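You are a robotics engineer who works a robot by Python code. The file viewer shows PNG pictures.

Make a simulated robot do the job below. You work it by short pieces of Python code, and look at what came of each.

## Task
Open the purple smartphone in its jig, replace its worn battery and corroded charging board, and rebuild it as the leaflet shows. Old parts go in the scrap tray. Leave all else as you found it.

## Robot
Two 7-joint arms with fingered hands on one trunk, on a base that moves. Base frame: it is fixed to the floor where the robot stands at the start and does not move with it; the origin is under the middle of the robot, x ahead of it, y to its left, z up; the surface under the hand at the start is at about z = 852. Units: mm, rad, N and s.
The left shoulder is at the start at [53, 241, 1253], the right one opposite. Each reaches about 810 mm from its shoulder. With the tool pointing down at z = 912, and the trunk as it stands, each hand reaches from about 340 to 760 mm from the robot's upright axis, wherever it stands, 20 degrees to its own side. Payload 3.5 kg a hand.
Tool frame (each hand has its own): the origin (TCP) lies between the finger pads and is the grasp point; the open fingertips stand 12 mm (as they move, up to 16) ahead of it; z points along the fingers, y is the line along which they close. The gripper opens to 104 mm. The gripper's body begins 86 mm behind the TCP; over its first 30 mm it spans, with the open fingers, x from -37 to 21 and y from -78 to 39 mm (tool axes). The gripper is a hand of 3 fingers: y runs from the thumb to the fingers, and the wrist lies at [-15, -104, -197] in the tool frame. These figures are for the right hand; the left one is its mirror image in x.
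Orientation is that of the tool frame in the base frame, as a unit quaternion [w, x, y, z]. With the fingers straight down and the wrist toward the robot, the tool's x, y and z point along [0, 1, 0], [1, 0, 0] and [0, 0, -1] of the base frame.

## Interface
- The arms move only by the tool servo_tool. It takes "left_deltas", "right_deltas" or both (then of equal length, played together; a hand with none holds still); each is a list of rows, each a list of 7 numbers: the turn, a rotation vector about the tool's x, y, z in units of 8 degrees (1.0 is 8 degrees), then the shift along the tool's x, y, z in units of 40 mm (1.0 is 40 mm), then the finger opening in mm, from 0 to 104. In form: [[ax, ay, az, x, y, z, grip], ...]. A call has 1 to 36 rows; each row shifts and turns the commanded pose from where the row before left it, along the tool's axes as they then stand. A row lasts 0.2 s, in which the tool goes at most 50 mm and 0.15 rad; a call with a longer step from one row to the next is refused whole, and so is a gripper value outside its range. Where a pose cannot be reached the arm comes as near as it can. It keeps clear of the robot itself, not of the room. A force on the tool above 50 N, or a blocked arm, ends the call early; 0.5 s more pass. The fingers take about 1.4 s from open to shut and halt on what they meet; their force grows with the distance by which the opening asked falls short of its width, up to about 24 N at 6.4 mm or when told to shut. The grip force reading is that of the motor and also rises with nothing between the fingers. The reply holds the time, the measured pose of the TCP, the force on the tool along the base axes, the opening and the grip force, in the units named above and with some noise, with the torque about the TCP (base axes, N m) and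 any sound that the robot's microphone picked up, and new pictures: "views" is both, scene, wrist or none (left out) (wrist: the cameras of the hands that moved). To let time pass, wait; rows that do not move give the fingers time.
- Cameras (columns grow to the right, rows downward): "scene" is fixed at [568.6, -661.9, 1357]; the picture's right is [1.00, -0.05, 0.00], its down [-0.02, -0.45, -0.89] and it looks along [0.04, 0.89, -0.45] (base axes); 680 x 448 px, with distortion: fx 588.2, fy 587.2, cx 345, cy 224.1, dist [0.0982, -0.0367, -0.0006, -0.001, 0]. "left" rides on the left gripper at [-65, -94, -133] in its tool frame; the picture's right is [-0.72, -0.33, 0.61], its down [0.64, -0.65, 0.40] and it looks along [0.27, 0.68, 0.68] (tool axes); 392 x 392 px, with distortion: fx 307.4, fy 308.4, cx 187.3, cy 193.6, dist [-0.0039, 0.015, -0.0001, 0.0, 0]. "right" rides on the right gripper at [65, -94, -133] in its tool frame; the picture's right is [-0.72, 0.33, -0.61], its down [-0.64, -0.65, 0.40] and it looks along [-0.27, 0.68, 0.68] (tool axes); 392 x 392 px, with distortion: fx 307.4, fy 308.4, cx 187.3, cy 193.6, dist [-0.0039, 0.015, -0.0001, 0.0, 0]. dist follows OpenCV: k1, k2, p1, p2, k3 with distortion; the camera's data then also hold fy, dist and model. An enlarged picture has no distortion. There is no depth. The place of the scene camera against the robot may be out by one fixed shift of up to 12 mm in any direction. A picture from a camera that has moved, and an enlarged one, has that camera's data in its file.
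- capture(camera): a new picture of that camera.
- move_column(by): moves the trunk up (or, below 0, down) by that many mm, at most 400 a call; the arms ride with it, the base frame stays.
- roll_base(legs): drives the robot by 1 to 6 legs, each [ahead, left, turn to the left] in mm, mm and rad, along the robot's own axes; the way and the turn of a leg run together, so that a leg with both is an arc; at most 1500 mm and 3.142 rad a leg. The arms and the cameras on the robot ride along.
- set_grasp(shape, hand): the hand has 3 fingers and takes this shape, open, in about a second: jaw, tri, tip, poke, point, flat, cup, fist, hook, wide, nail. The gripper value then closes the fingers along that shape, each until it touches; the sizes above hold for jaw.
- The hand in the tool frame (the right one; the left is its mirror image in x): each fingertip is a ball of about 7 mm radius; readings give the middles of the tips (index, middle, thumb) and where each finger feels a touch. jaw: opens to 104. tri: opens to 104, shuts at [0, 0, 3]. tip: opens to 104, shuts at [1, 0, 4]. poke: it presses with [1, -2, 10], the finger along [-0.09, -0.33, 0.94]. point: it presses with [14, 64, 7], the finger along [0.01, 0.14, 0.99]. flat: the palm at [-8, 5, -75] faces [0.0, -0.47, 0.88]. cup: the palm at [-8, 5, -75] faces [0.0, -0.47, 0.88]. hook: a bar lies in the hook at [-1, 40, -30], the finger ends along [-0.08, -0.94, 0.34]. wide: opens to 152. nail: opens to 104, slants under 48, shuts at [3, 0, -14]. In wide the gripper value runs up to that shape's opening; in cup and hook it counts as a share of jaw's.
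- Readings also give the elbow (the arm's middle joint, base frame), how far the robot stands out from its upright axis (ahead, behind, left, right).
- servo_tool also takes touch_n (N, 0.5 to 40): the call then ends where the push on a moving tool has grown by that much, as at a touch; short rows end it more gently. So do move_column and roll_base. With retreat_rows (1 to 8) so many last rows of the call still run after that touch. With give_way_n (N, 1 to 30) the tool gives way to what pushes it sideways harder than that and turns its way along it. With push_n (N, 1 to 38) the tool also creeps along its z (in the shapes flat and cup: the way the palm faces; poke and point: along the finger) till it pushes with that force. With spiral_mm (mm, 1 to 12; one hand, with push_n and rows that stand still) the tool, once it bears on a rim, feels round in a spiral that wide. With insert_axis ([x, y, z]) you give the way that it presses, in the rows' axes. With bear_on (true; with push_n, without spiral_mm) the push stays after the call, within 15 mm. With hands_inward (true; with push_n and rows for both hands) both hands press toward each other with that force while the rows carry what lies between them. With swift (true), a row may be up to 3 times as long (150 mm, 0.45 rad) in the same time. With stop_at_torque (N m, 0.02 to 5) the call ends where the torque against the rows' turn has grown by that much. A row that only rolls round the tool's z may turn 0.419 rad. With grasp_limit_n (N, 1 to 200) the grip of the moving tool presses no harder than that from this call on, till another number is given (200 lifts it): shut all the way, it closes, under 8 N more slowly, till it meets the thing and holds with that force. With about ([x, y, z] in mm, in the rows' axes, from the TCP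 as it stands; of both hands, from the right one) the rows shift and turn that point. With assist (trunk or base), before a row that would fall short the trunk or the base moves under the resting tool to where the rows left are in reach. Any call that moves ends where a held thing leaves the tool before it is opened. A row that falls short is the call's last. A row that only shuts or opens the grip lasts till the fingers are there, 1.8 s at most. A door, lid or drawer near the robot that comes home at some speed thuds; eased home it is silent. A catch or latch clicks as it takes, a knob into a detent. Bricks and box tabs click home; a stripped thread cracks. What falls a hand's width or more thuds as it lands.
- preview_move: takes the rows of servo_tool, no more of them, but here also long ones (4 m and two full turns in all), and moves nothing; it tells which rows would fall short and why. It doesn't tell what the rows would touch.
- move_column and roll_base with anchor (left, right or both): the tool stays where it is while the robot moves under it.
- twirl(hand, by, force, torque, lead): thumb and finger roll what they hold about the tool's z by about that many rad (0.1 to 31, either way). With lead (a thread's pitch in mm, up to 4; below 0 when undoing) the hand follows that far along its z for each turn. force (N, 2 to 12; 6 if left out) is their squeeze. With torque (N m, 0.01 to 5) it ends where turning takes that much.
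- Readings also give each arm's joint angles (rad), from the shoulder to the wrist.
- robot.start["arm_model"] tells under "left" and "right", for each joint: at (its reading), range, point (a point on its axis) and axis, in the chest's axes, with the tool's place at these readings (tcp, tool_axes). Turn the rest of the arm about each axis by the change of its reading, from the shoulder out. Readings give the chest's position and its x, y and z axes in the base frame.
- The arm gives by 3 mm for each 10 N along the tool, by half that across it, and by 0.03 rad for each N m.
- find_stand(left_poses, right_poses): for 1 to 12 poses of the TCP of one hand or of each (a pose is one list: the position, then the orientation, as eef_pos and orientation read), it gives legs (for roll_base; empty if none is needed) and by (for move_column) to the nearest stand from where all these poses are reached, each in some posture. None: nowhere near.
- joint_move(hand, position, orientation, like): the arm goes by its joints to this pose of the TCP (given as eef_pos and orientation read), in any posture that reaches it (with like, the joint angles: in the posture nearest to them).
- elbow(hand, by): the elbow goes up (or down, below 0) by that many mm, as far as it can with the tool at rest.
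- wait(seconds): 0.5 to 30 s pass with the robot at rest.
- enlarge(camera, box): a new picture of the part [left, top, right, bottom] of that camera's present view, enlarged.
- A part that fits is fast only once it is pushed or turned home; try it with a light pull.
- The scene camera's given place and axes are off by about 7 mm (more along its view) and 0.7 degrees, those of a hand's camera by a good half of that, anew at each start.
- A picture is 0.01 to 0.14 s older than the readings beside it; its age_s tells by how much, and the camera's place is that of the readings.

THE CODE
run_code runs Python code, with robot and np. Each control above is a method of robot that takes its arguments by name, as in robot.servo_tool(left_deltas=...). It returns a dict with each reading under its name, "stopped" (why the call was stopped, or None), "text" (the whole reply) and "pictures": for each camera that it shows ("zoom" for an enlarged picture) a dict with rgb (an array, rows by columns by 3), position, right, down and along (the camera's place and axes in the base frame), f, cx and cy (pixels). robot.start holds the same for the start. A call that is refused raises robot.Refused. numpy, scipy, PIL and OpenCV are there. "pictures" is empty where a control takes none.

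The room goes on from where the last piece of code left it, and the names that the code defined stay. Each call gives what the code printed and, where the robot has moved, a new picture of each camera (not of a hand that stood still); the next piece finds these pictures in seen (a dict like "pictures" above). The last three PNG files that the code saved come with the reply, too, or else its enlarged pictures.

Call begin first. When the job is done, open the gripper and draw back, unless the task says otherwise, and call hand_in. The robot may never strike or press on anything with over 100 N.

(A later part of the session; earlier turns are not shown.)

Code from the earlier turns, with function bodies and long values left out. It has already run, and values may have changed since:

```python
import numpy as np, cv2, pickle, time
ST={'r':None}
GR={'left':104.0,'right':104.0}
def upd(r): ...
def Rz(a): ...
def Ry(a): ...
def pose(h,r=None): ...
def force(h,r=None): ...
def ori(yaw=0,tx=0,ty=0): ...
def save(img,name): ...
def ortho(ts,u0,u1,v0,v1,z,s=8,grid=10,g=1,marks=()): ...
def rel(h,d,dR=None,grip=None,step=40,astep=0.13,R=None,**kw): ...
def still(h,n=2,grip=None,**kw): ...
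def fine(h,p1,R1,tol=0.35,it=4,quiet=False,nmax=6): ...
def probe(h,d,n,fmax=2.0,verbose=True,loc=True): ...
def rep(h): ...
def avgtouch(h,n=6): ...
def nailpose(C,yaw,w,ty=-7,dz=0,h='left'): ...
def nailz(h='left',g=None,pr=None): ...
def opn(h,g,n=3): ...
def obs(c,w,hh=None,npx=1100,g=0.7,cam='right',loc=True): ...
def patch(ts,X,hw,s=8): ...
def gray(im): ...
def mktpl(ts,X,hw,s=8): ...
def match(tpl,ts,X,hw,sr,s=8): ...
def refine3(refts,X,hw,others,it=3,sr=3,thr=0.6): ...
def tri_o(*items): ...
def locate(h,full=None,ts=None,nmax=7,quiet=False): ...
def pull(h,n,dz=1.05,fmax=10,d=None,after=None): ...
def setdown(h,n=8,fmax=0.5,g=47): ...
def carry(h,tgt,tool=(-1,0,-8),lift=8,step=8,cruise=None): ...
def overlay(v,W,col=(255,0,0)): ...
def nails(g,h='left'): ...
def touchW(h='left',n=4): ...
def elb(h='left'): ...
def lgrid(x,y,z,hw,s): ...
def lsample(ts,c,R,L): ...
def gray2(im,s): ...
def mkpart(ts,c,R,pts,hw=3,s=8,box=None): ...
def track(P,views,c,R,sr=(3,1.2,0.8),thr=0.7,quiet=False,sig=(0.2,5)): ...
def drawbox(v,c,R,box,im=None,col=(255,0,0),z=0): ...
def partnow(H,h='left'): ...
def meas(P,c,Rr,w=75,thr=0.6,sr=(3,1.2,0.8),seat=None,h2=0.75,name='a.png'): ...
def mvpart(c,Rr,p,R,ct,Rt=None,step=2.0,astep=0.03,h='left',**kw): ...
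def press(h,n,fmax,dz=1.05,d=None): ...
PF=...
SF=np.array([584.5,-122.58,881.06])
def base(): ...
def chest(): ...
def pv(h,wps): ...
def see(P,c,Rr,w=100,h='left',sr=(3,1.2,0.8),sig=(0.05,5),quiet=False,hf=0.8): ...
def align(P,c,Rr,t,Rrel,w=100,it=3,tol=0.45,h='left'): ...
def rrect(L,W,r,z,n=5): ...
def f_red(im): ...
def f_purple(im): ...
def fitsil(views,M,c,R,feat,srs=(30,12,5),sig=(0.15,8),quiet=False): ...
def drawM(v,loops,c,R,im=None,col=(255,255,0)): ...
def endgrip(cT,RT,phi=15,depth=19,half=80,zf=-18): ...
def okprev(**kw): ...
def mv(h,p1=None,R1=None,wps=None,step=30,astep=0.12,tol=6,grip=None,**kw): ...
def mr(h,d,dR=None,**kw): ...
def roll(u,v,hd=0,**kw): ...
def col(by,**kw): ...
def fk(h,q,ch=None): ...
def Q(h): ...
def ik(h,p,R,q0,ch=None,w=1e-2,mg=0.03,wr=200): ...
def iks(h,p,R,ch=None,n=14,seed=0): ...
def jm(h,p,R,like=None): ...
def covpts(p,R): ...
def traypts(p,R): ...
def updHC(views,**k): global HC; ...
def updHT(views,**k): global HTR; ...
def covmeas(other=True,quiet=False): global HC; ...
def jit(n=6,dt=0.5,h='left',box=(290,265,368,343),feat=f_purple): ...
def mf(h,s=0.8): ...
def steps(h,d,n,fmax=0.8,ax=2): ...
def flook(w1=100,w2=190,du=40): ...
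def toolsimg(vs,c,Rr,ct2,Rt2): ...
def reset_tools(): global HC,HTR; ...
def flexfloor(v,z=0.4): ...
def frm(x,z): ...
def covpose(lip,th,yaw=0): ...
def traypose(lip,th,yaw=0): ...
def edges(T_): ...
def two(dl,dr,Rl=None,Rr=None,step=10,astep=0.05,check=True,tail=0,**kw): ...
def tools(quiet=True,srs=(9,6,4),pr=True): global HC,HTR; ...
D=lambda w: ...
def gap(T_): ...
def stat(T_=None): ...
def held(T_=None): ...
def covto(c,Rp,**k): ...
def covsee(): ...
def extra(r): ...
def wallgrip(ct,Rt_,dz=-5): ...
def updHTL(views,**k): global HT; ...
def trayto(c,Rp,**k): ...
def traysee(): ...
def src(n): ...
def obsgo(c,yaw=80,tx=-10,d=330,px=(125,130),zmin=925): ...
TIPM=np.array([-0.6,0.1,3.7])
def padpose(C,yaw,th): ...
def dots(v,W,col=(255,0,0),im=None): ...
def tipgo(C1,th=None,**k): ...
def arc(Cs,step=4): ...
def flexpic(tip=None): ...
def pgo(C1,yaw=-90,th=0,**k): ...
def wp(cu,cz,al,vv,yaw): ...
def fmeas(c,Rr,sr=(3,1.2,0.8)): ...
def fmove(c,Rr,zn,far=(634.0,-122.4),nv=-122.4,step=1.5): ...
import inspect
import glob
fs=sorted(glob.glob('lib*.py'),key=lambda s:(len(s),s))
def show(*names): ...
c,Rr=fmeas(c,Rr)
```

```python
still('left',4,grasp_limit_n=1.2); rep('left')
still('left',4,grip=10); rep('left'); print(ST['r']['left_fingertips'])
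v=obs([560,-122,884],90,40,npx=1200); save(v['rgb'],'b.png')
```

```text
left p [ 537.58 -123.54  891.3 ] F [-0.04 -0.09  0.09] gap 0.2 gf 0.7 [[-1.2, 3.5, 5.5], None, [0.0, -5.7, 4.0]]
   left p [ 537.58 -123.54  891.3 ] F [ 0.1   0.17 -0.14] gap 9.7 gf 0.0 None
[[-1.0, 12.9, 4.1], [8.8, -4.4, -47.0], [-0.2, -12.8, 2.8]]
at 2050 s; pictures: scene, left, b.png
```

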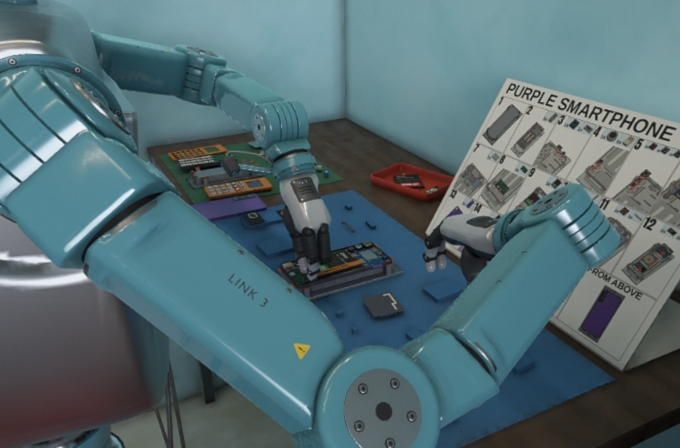

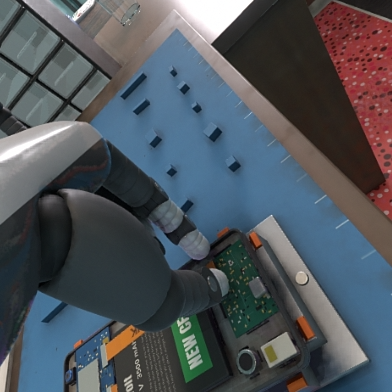

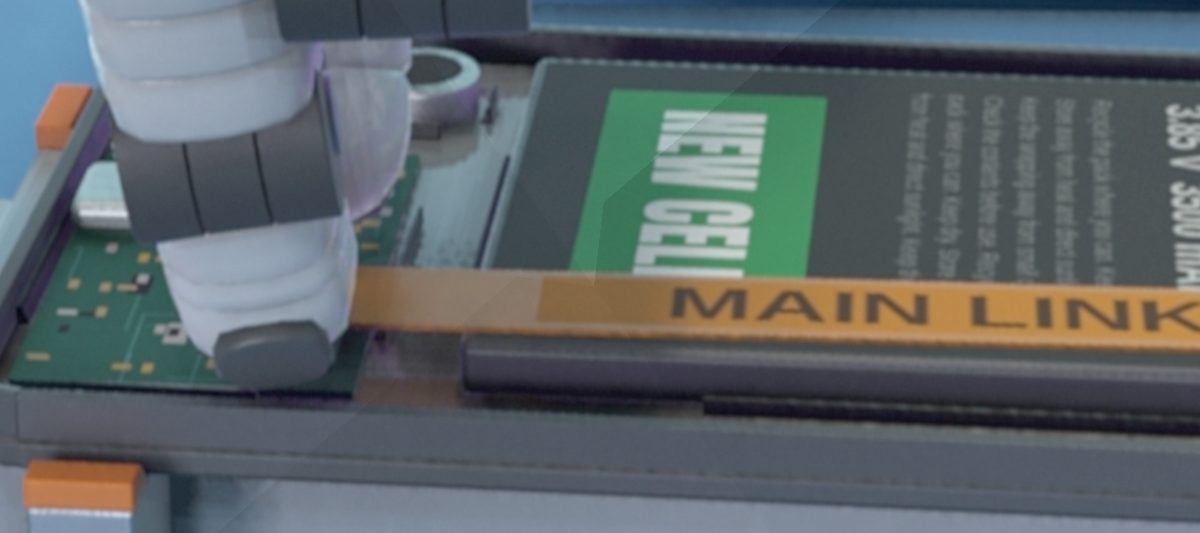

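```python
rel('left',[0,0,8],step=2); rep('left'); mr('left',[0,0,25],step=8)
c,Rr=fmeas(SF+[0.5,0,0.7],np.eye(3))
```

```text
left p [ 537.74 -124.16  898.4 ] F [1.29 0.18 0.1 ] gap 9.7 gf 0.0 None
track n [26, 25] c [ 584.99 -120.84  880.97] rot [-0.82  0.02  1.86] res 0.037 sd [0.28 0.04 0.05] [0.01 0.01 0.01]
  near [ 535.51 -122.44  881.  ] far [ 634.46 -119.23  880.95] (seat 535.0/634.0, v -122.58, z 881.06)
at 2052 s; pictures: scene, left, a.png
```

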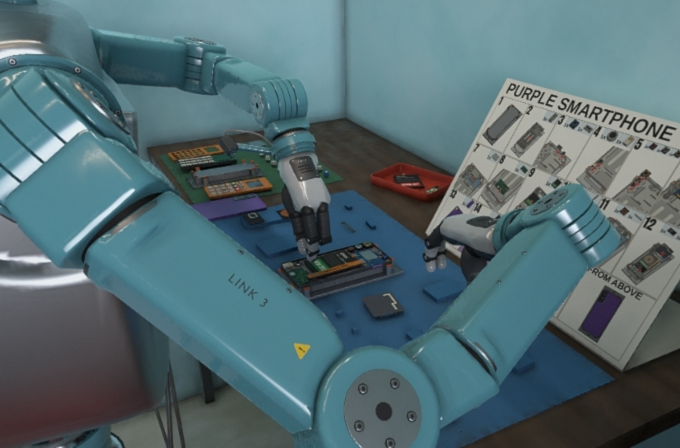

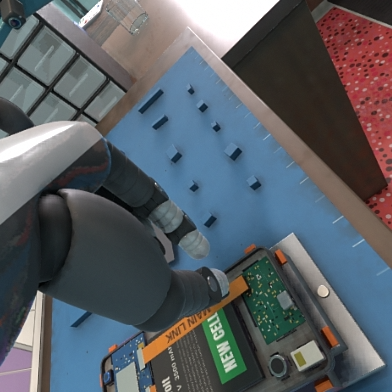

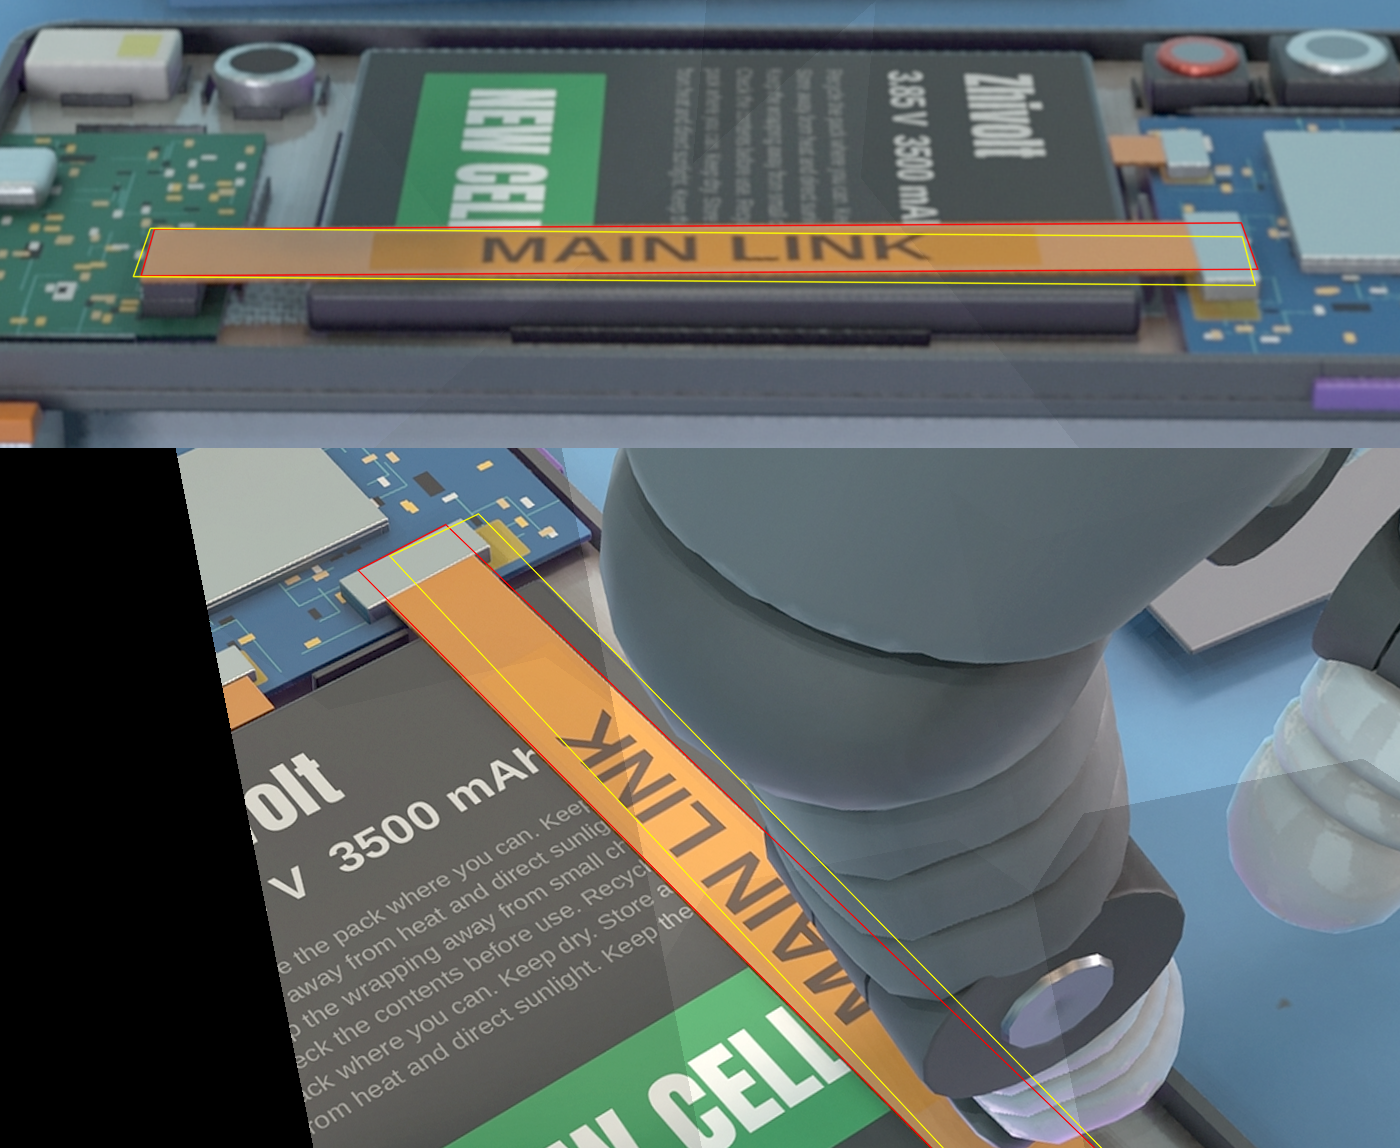

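```python
mr('left',[40,0,25],step=20); upd(robot.set_grasp(shape='nail',hand='left')); GR['left']=104; opn('left',30); rep('left')
v=obs([630,-112,881],55,40,npx=1100); x=obs([630,-112,881],55,50,npx=1100,cam='left')
save(np.hstack([ortho(v['ts'],612,650,-140,-90,881,s=16,grid=5,g=0.7),ortho(x['ts'],612,650,-140,-90,881,s=16,grid=5,g=0.7)]),'a.png')
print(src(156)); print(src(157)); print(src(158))
```

```text
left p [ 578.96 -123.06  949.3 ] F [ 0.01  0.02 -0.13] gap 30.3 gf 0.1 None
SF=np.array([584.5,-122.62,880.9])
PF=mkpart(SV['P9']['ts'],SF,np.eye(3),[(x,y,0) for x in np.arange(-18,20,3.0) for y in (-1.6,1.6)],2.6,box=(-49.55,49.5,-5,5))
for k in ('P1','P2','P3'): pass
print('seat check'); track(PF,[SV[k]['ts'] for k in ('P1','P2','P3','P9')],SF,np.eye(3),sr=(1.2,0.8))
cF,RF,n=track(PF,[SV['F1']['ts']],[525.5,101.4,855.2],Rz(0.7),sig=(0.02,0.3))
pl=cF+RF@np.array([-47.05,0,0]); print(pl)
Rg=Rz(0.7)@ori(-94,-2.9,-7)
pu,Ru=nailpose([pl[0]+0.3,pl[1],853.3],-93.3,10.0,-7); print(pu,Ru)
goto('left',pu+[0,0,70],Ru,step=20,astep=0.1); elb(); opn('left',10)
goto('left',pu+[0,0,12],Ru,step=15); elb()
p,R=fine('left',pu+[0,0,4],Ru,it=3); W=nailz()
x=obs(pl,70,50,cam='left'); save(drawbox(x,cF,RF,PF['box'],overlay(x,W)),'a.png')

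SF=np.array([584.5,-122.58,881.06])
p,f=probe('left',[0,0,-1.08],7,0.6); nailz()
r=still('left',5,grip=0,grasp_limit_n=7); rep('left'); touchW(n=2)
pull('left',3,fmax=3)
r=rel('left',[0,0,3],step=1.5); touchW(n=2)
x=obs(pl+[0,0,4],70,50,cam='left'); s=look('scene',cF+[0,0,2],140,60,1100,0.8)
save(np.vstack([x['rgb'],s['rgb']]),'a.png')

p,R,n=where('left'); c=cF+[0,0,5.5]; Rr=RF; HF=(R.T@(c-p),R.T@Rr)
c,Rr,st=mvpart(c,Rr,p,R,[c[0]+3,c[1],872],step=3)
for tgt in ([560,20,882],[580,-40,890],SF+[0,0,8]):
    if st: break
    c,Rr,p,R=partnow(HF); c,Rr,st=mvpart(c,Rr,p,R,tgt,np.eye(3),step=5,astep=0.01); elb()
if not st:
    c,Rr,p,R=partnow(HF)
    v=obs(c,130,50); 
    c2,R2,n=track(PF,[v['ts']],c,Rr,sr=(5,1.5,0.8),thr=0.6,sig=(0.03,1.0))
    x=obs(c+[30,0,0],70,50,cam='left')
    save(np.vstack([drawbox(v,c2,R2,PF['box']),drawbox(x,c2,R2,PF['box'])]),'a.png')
at 2056 s; pictures: scene, left, a.png
```

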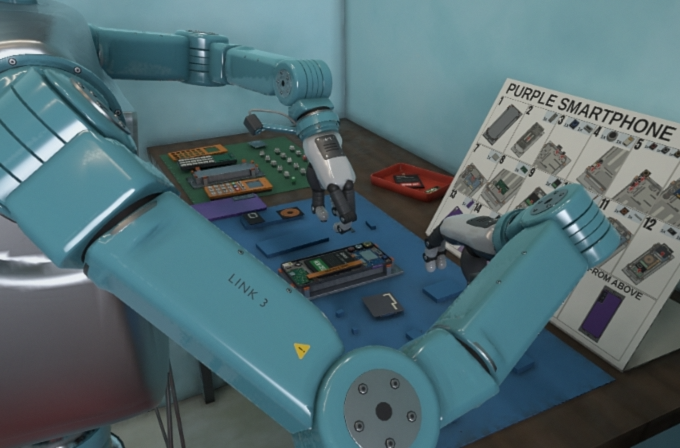

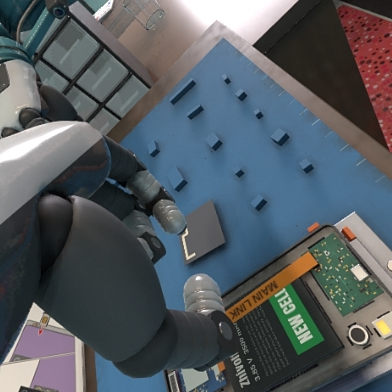

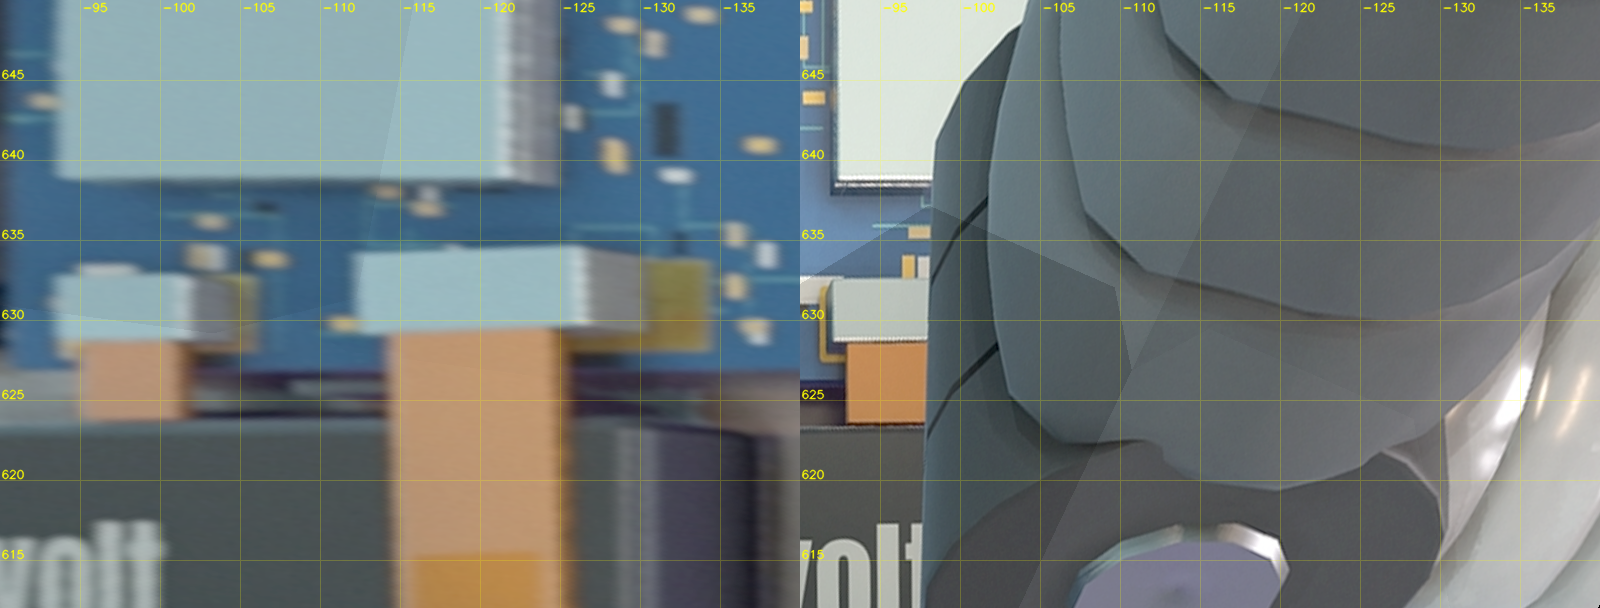

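```python
def thumbpose(T,yaw,g,dz=2,ty=-7):
    p,R=nailpose([0,0,0],yaw,g+5.5,ty,dz); W=nails(g)@R.T; t=W[2:].mean(0); t[2]=W[2:,2].min()
    return np.array(T,float)-t,R
pu,Ru=thumbpose([631.6,-109.3,879.8],-92,30); print(pu)
mv('left',pu+[0,0,15],Ru,step=15); elb()
p,R=fine('left',pu+[0,0,4],Ru,it=3); W=nailz()
v,x=obs([630,-115,882],60,35),obs([630,-115,882],60,45,cam='left')
save(np.vstack([overlay(v,W),overlay(x,W)]),'a.png')
```

```text
[ 632.33 -128.09  872.94]
   elbow [ 516.54  210.01 1103.8 ] [1.372, 0.37, -1.477, 1.438, 1.791, -0.995, -0.682]
 fine left n 6 e [  2.73   1.03 -10.41] er [ 0.18 -0.33  0.19]
 fine left n 6 e [-0.97 -0.43  0.16] er [-0.21 -0.05  0.13]
 fine left n 6 e [0.45 0.21 0.03] er [-0.2   0.    0.14]
 fine left n 6 e [-0.32  0.48  0.3 ] er [ 0.48  0.23 -0.4 ]
  nails idx [ 627.72 -145.35  885.61] [ 636.14 -145.16  886.06] th [ 635.91 -109.93  883.34] [ 627.64 -109.23  884.7 ]
at 2060 s; pictures: scene, left, a.png
```

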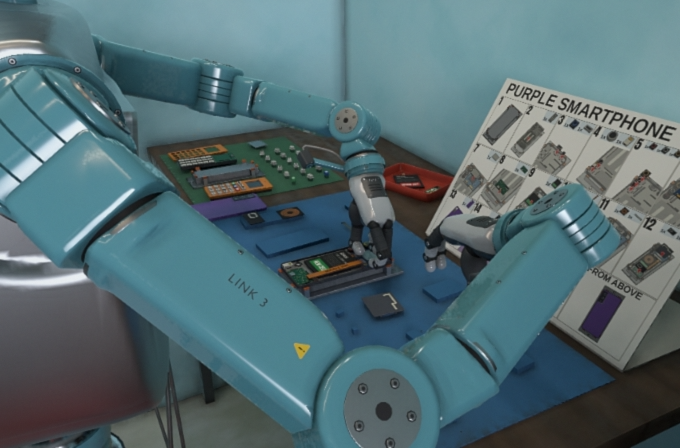

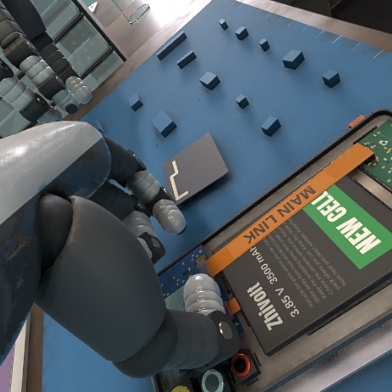

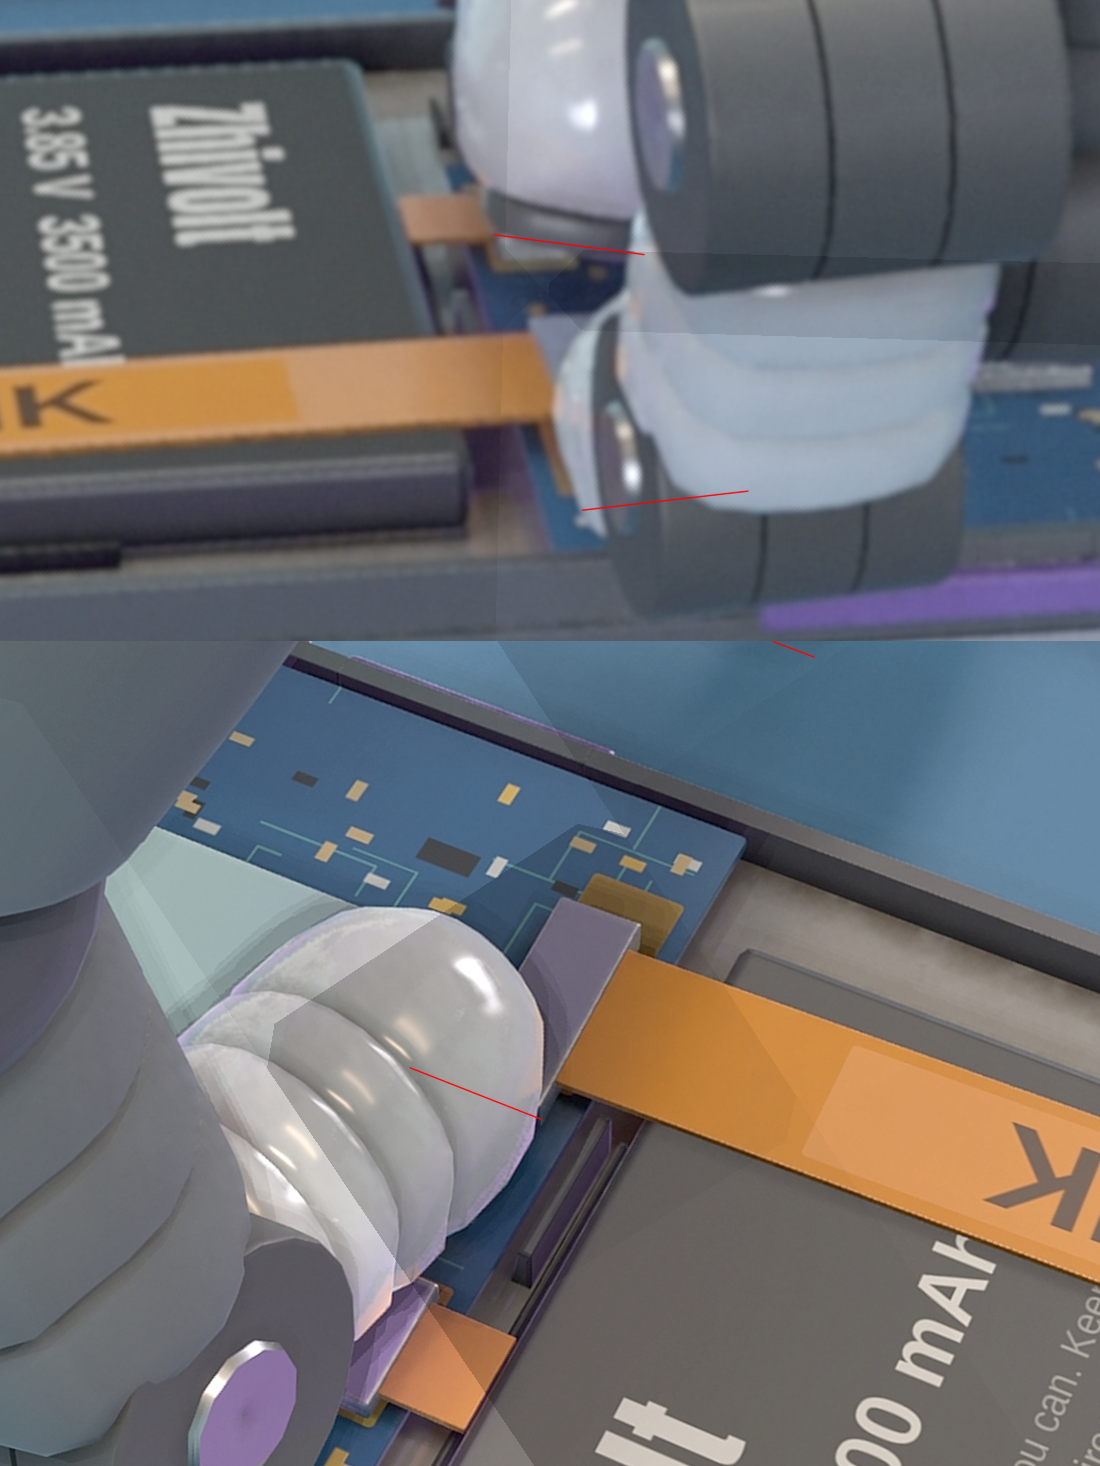

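```python
pu,Ru=thumbpose([631.4,-109.3,879.7],-90,30,dz=2,ty=0)
p,R=fine('left',pu+[0,0,4],Ru,it=3); W=nailz()
p,f=probe('left',[0,0,-1.05],4,0.5); W=nailz()
def fm2(c,Rr):
    x=obs([590,-122,881],115,60,npx=1300,cam='left')
    c,Rr,n=track(PF,[x['ts']],c,Rr,sr=(2.5,1.2,0.8),thr=0.55,sig=(0.03,1.0))
    print('  near',c+Rr@[-49.5,0,0],'far',c+Rr@[49.5,0,0])
    save(drawbox(x,SF,np.eye(3),PF['box'],drawbox(x,c,Rr,PF['box']),(255,255,0)),'a.png'); return c,Rr
c,Rr=fm2(c,Rr)
```

```text
fine left n 6 e [1.14 0.35 0.39] er [-1.05 -6.73  2.02]
 fine left n 6 e [ 0.06 -0.57 -0.18] er [-0.13 -0.11 -0.17]
 fine left n 6 e [-0.37  0.32 -0.23] er [-0.15 -0.14  0.39]
 fine left n 6 e [ 0.01  0.24 -0.43] er [ 0.07  0.17 -0.14]
  nails idx [ 628.41 -145.26  886.14] [ 636.7  -144.74  887.58] th [ 635.52 -109.6   884.1 ] [ 627.12 -109.19  884.44]
   0 [ 633.9  -128.25  876.94] F [ 0.12 -0.08 -0.02] gap 30.3 None
   1 [ 633.68 -128.72  875.08] F [0.09 0.17 0.08] gap 30.3 None
   2 [ 634.18 -127.91  873.94] F [-0.03 -0.16 -0.39] gap 30.3 None
   3 [ 633.69 -128.68  873.39] F [ 0.23 -0.04  0.6 ] gap 30.3 [None, None, [-2.4, -27.9, -8.0]]
  nails idx [ 628.36 -145.58  881.95] [ 636.65 -145.06  883.41] th [ 635.5  -109.93  879.89] [ 627.1  -109.51  880.22]
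track n [26] c [ 584.96 -120.93  880.95] rot [ 0.74 -0.06  2.06] res 0.009 sd [0.45 0.28 0.22] [0.01 0.07 0.1 ]
  near [ 535.49 -122.71  880.89] far [ 634.43 -119.16  881.01]
at 2068 s; pictures: scene, left, a.png
```

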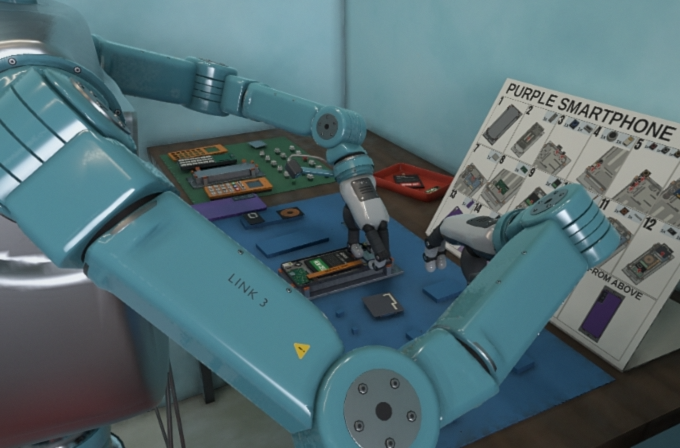

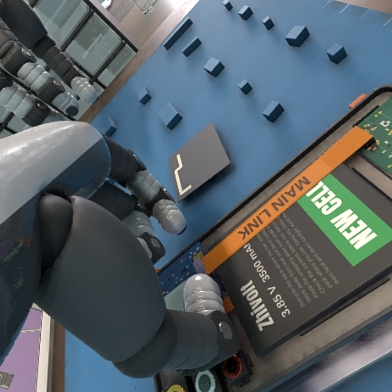

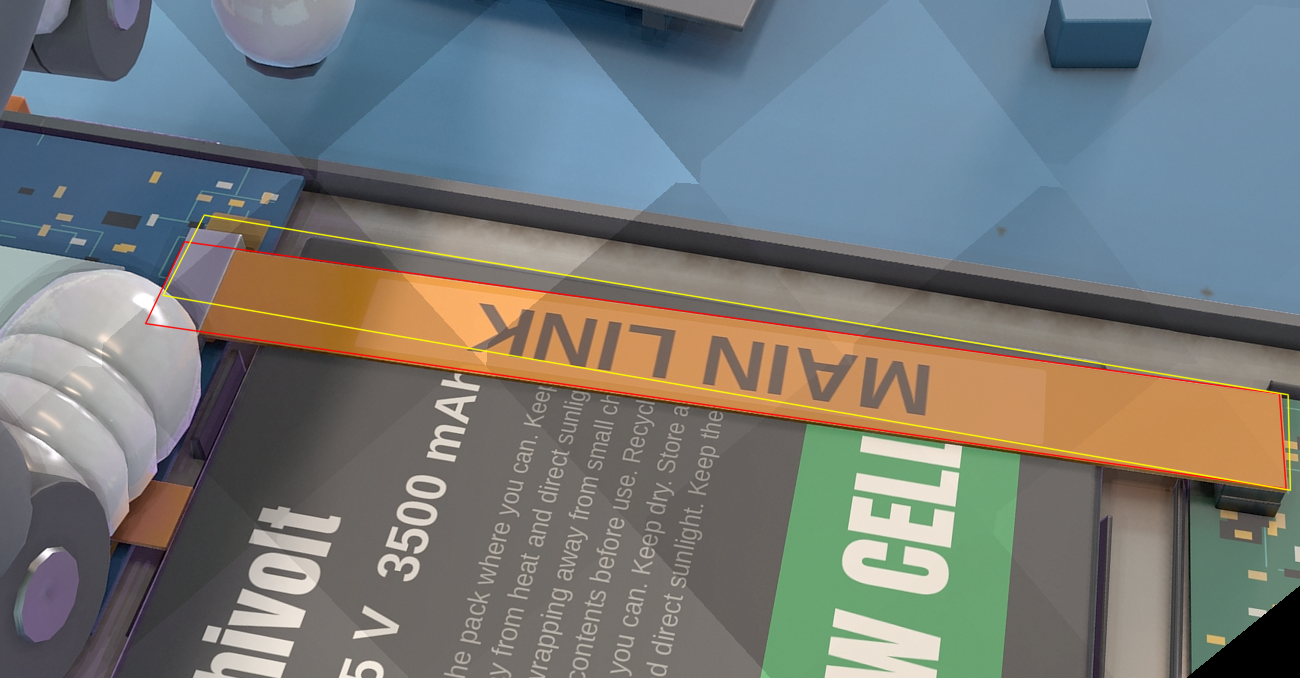

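```python
for i in range(7):
    rel('left',[0,-1.06,0.05 if i<2 else 0]); still('left',2); rep('left'); 
    if i>=1:
        c,Rr=fm2(c,Rr); W=nailz()
        if (c+Rr@[49.5,0,0])[1]<-122.0: break
    if np.abs(force('left')).max()>2: break
```

```text
left p [ 634.98 -128.32  874.8 ] F [-0.19 -0.67  1.17] gap 30.3 gf 0.0 [None, None, [-2.5, -28.1, -7.7]]
   left p [ 635.24 -129.43  873.4 ] F [0.73 0.44 0.78] gap 31.3 gf 0.0 None
track n [26] c [ 585.02 -120.93  880.83] rot [ 0.72 -0.18  2.18] res 0.01 sd [0.45 0.29 0.21] [0.01 0.07 0.1 ]
  near [ 535.56 -122.81  880.67] far [ 634.49 -119.05  881.  ]
  nails idx [ 627.72 -147.55  882.16] [ 636.01 -147.04  883.61] th [ 634.86 -110.9   880.03] [ 626.46 -110.49  880.36]
   left p [ 634.94 -132.04  873.  ] F [-0.19  0.09  0.37] gap 31.1 gf 0.1 None
track n [26] c [ 585.02 -120.31  881.36] rot [ 0.86 -0.35  1.77] res 0.007 sd [0.46 0.29 0.21] [0.01 0.07 0.1 ]
  near [ 535.55 -121.83  881.05] far [ 634.5  -118.78  881.67]
  nails idx [ 628.13 -148.75  882.3 ] [ 636.42 -148.23  883.75] th [ 635.26 -112.29  880.17] [ 626.86 -111.88  880.51]
   left p [ 633.75 -132.49  872.6 ] F [0.15 0.05 0.39] gap 31.1 gf 0.1 None
track n [26] c [ 584.64 -120.01  881.19] rot [ 0.82 -0.21  0.71] res 0.009 sd [0.46 0.3  0.21] [0.01 0.08 0.11]
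  near [ 535.14 -120.63  881.01] far [ 634.13 -119.4   881.38]
  nails idx [ 627.62 -149.64  882.43] [ 635.91 -149.12  883.89] th [ 634.76 -113.18  880.32] [ 626.36 -112.77  880.65]
   left p [ 634.54 -134.38  873.7 ] F [0.3  0.12 0.23] gap 31.1 gf 0.0 None
track n [26] c [ 584.6  -117.76  880.95] rot [ 0.65 -0.58 -3.35] res 0.014 sd [0.48 0.31 0.21] [0.01 0.09 0.12]
  near [ 535.19 -114.87  880.46] far [ 634.02 -120.66  881.44]
  nails idx [ 628.12 -151.07  882.38] [ 636.41 -150.55  883.83] th [ 635.25 -114.62  880.26] [ 626.85 -114.21  880.59]
   left p [ 633.4  -134.96  873.  ] F [-0.15 -0.4   0.17] gap 31.1 gf 0.1 None
track n [26] c [ 584.45 -117.07  881.29] rot [ 0.85 -0.43 -4.42] res 0.009 sd [0.48 0.31 0.2 ] [0.01 0.09 0.13]
  near [ 535.1  -113.25  880.95] far [ 633.8  -120.89  881.64]
  nails idx [ 627.64 -151.98  882.43] [ 635.93 -151.46  883.88] th [ 634.78 -115.53  880.3 ] [ 626.37 -115.11  880.64]
   left p [ 633.79 -135.8   873.6 ] F [ 0.51 -0.26  0.05] gap 31.2 gf 0.0 None
track n [26] c [ 584.66 -116.44  880.85] rot [ 0.67 -0.44 -6.85] res 0.012 sd [0.49 0.32 0.2 ] [0.02 0.09 0.14]
  near [ 535.51 -110.54  880.5 ] far [ 633.8  -122.35  881.19]
  nails idx [ 628.08 -153.49  882.4 ] [ 636.38 -152.97  883.86] th [ 635.22 -116.94  880.27] [ 626.82 -116.53  880.6 ]
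at 2074 s; pictures: scene, left, a.png
```

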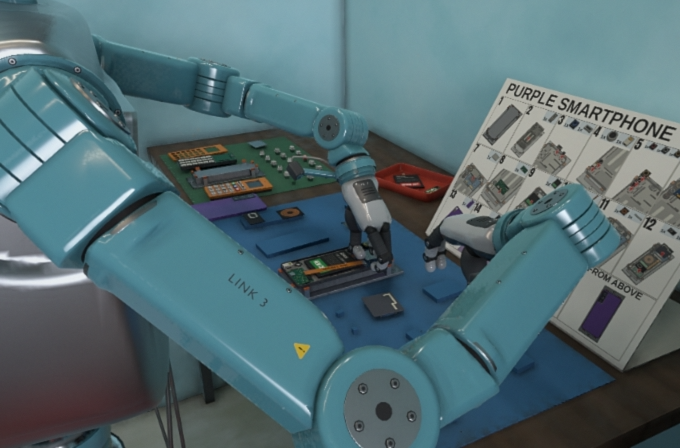

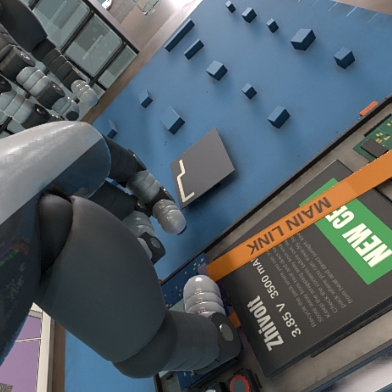

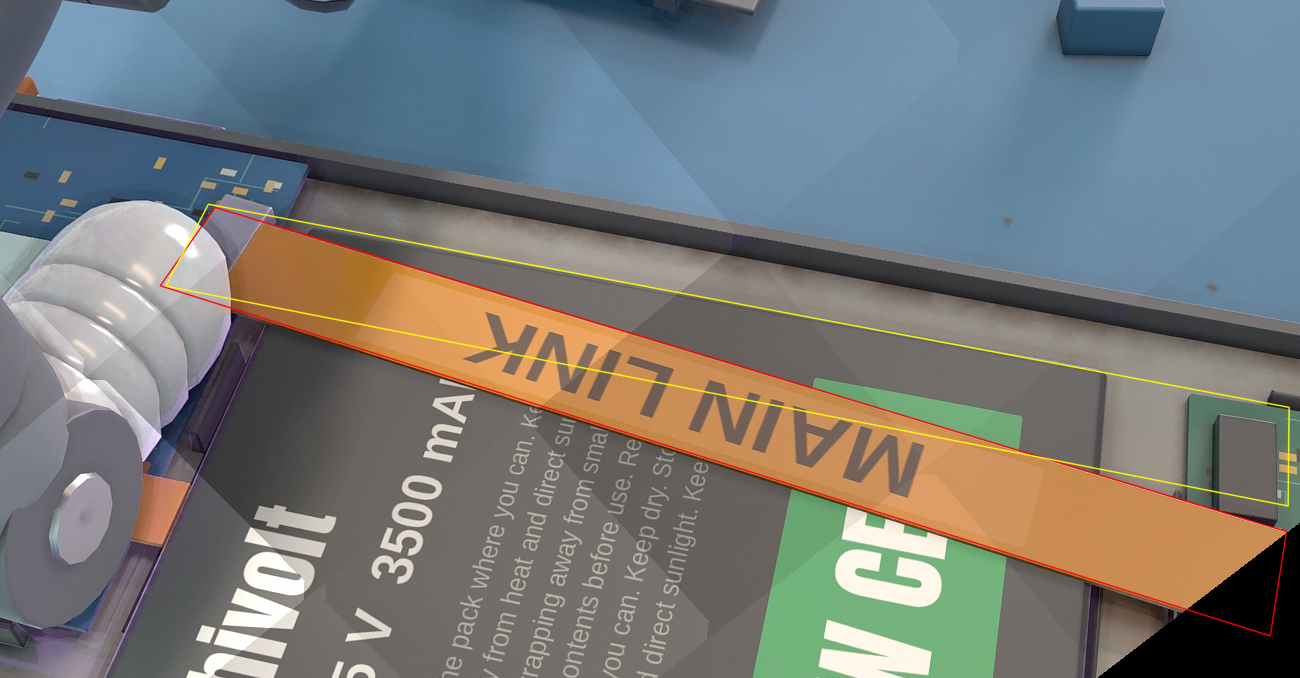

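```python
rel('left',[0,1.5,0.3]); still('left',1); rel('left',[0,0.5,6],step=2); mr('left',[0,0,20],step=8); mr('left',[-45,0,0],step=15)
c,Rr=fmeas(c,Rr)
v=obs([540,-117,880],45,25,npx=1100); x=obs([540,-117,880],45,35,npx=1100,cam='left'); save(np.vstack([v['rgb'],x['rgb']]),'b.png')
```

```text
track n [26, 21] c [ 584.64 -116.38  880.99] rot [-0.71  0.02 -7.17] res 0.025 sd [0.29 0.06 0.06] [0.01 0.01 0.01]
  near [ 535.53 -110.2   880.96] far [ 633.76 -122.55  881.01] (seat 535.0/634.0, v -122.58, z 881.06)
at 2079 s; pictures: scene, left, a.png, b.png
```

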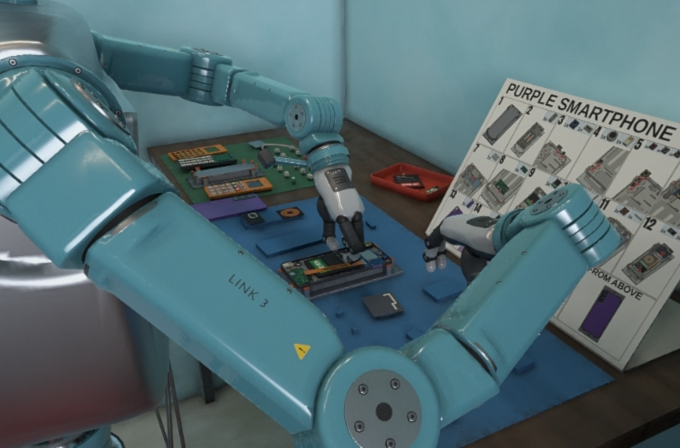

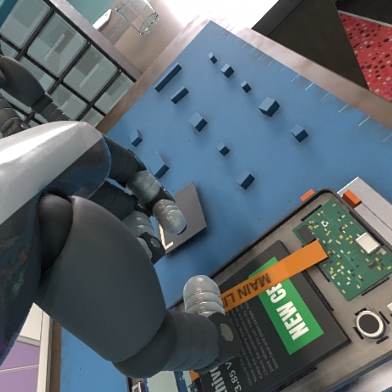

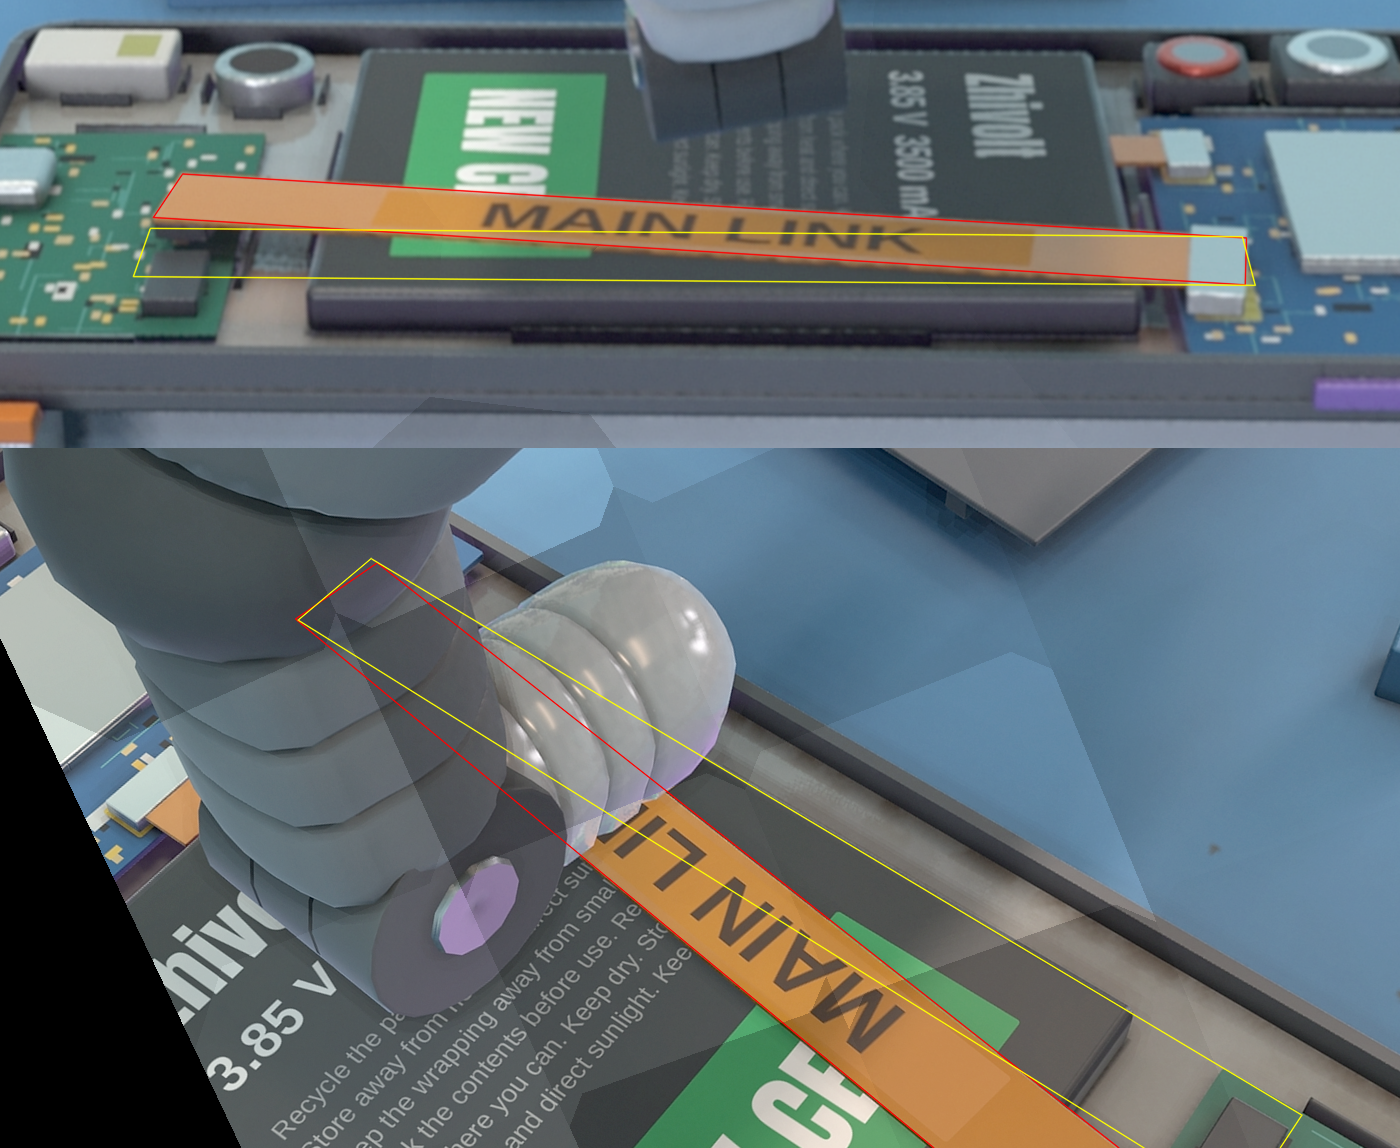

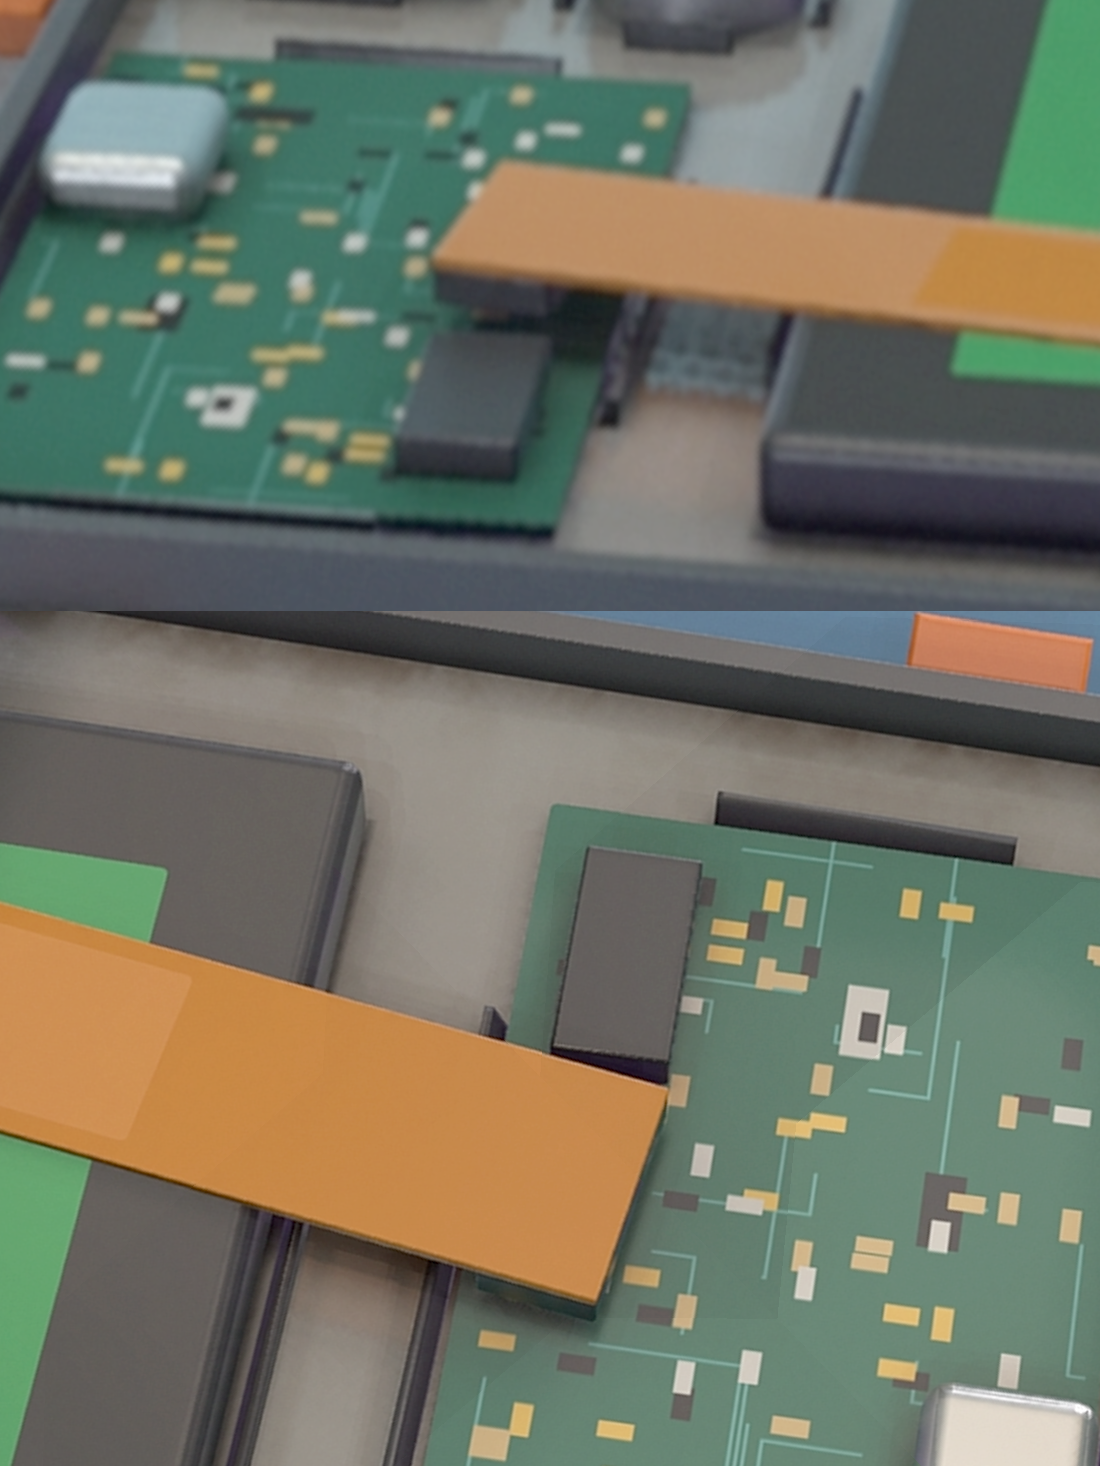

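```python
puL,RuL=thumbpose([538.0,-100.5,879.7],-92,30,dz=2.5,ty=0)
mv('left',puL+[0,0,25],RuL,step=15); elb()
upd(robot.set_grasp(shape='poke',hand='right')); GR['right']=104; rep('right'); print(ST['r']['right_fingertips'])
Rp=ori(75,0,0); TIPP=np.array(ST['r']['right_fingertips'][0]); 
tgt=np.array([631.4,-122.3,881.05+7]); puR=tgt-Rp@TIPP; print(puR)
mv('right',wps=[(puR+[10,-60,60],Rp),(puR+[0,0,25],Rp)],step=20); elb('right')
p,R=fine('right',puR+[0,0,10],Rp,it=2)
x=obs([628,-122,888],50,40,cam='left'); v=obs([628,-122,888],50,30); save(np.vstack([x['rgb'],v['rgb']]),'a.png')
```

```text
elbow [ 492.34  272.   1105.6 ] [1.368, 0.583, -1.564, 2.012, 1.396, -0.813, -0.236]
   right p [ 659.06 -301.89  929.8 ] F [-0.82  0.37  0.  ] gap 0.0 gf 0.1 None
[[2.4, 2.9, 4.3], [-8.5, -3.1, -45.5], [10.9, 2.0, -39.6]]
[ 632.97 -125.72  892.35]
   elbow [ 464.89 -441.34 1013.  ] [0.946, 0.368, -0.85, 1.806, 1.08, -1.398, -0.269]
 fine right n 6 e [  1.8   -0.12 -15.07] er [ 0.04  0.08 -0.28]
 fine right n 6 e [0.52 0.84 0.08] er [ 0.04  0.1  -0.28]
 fine right n 6 e [ 0.2  -0.3  -0.04] er [-0.23 -0.31  0.22]
at 2085 s; pictures: scene, right, left, a.png
```

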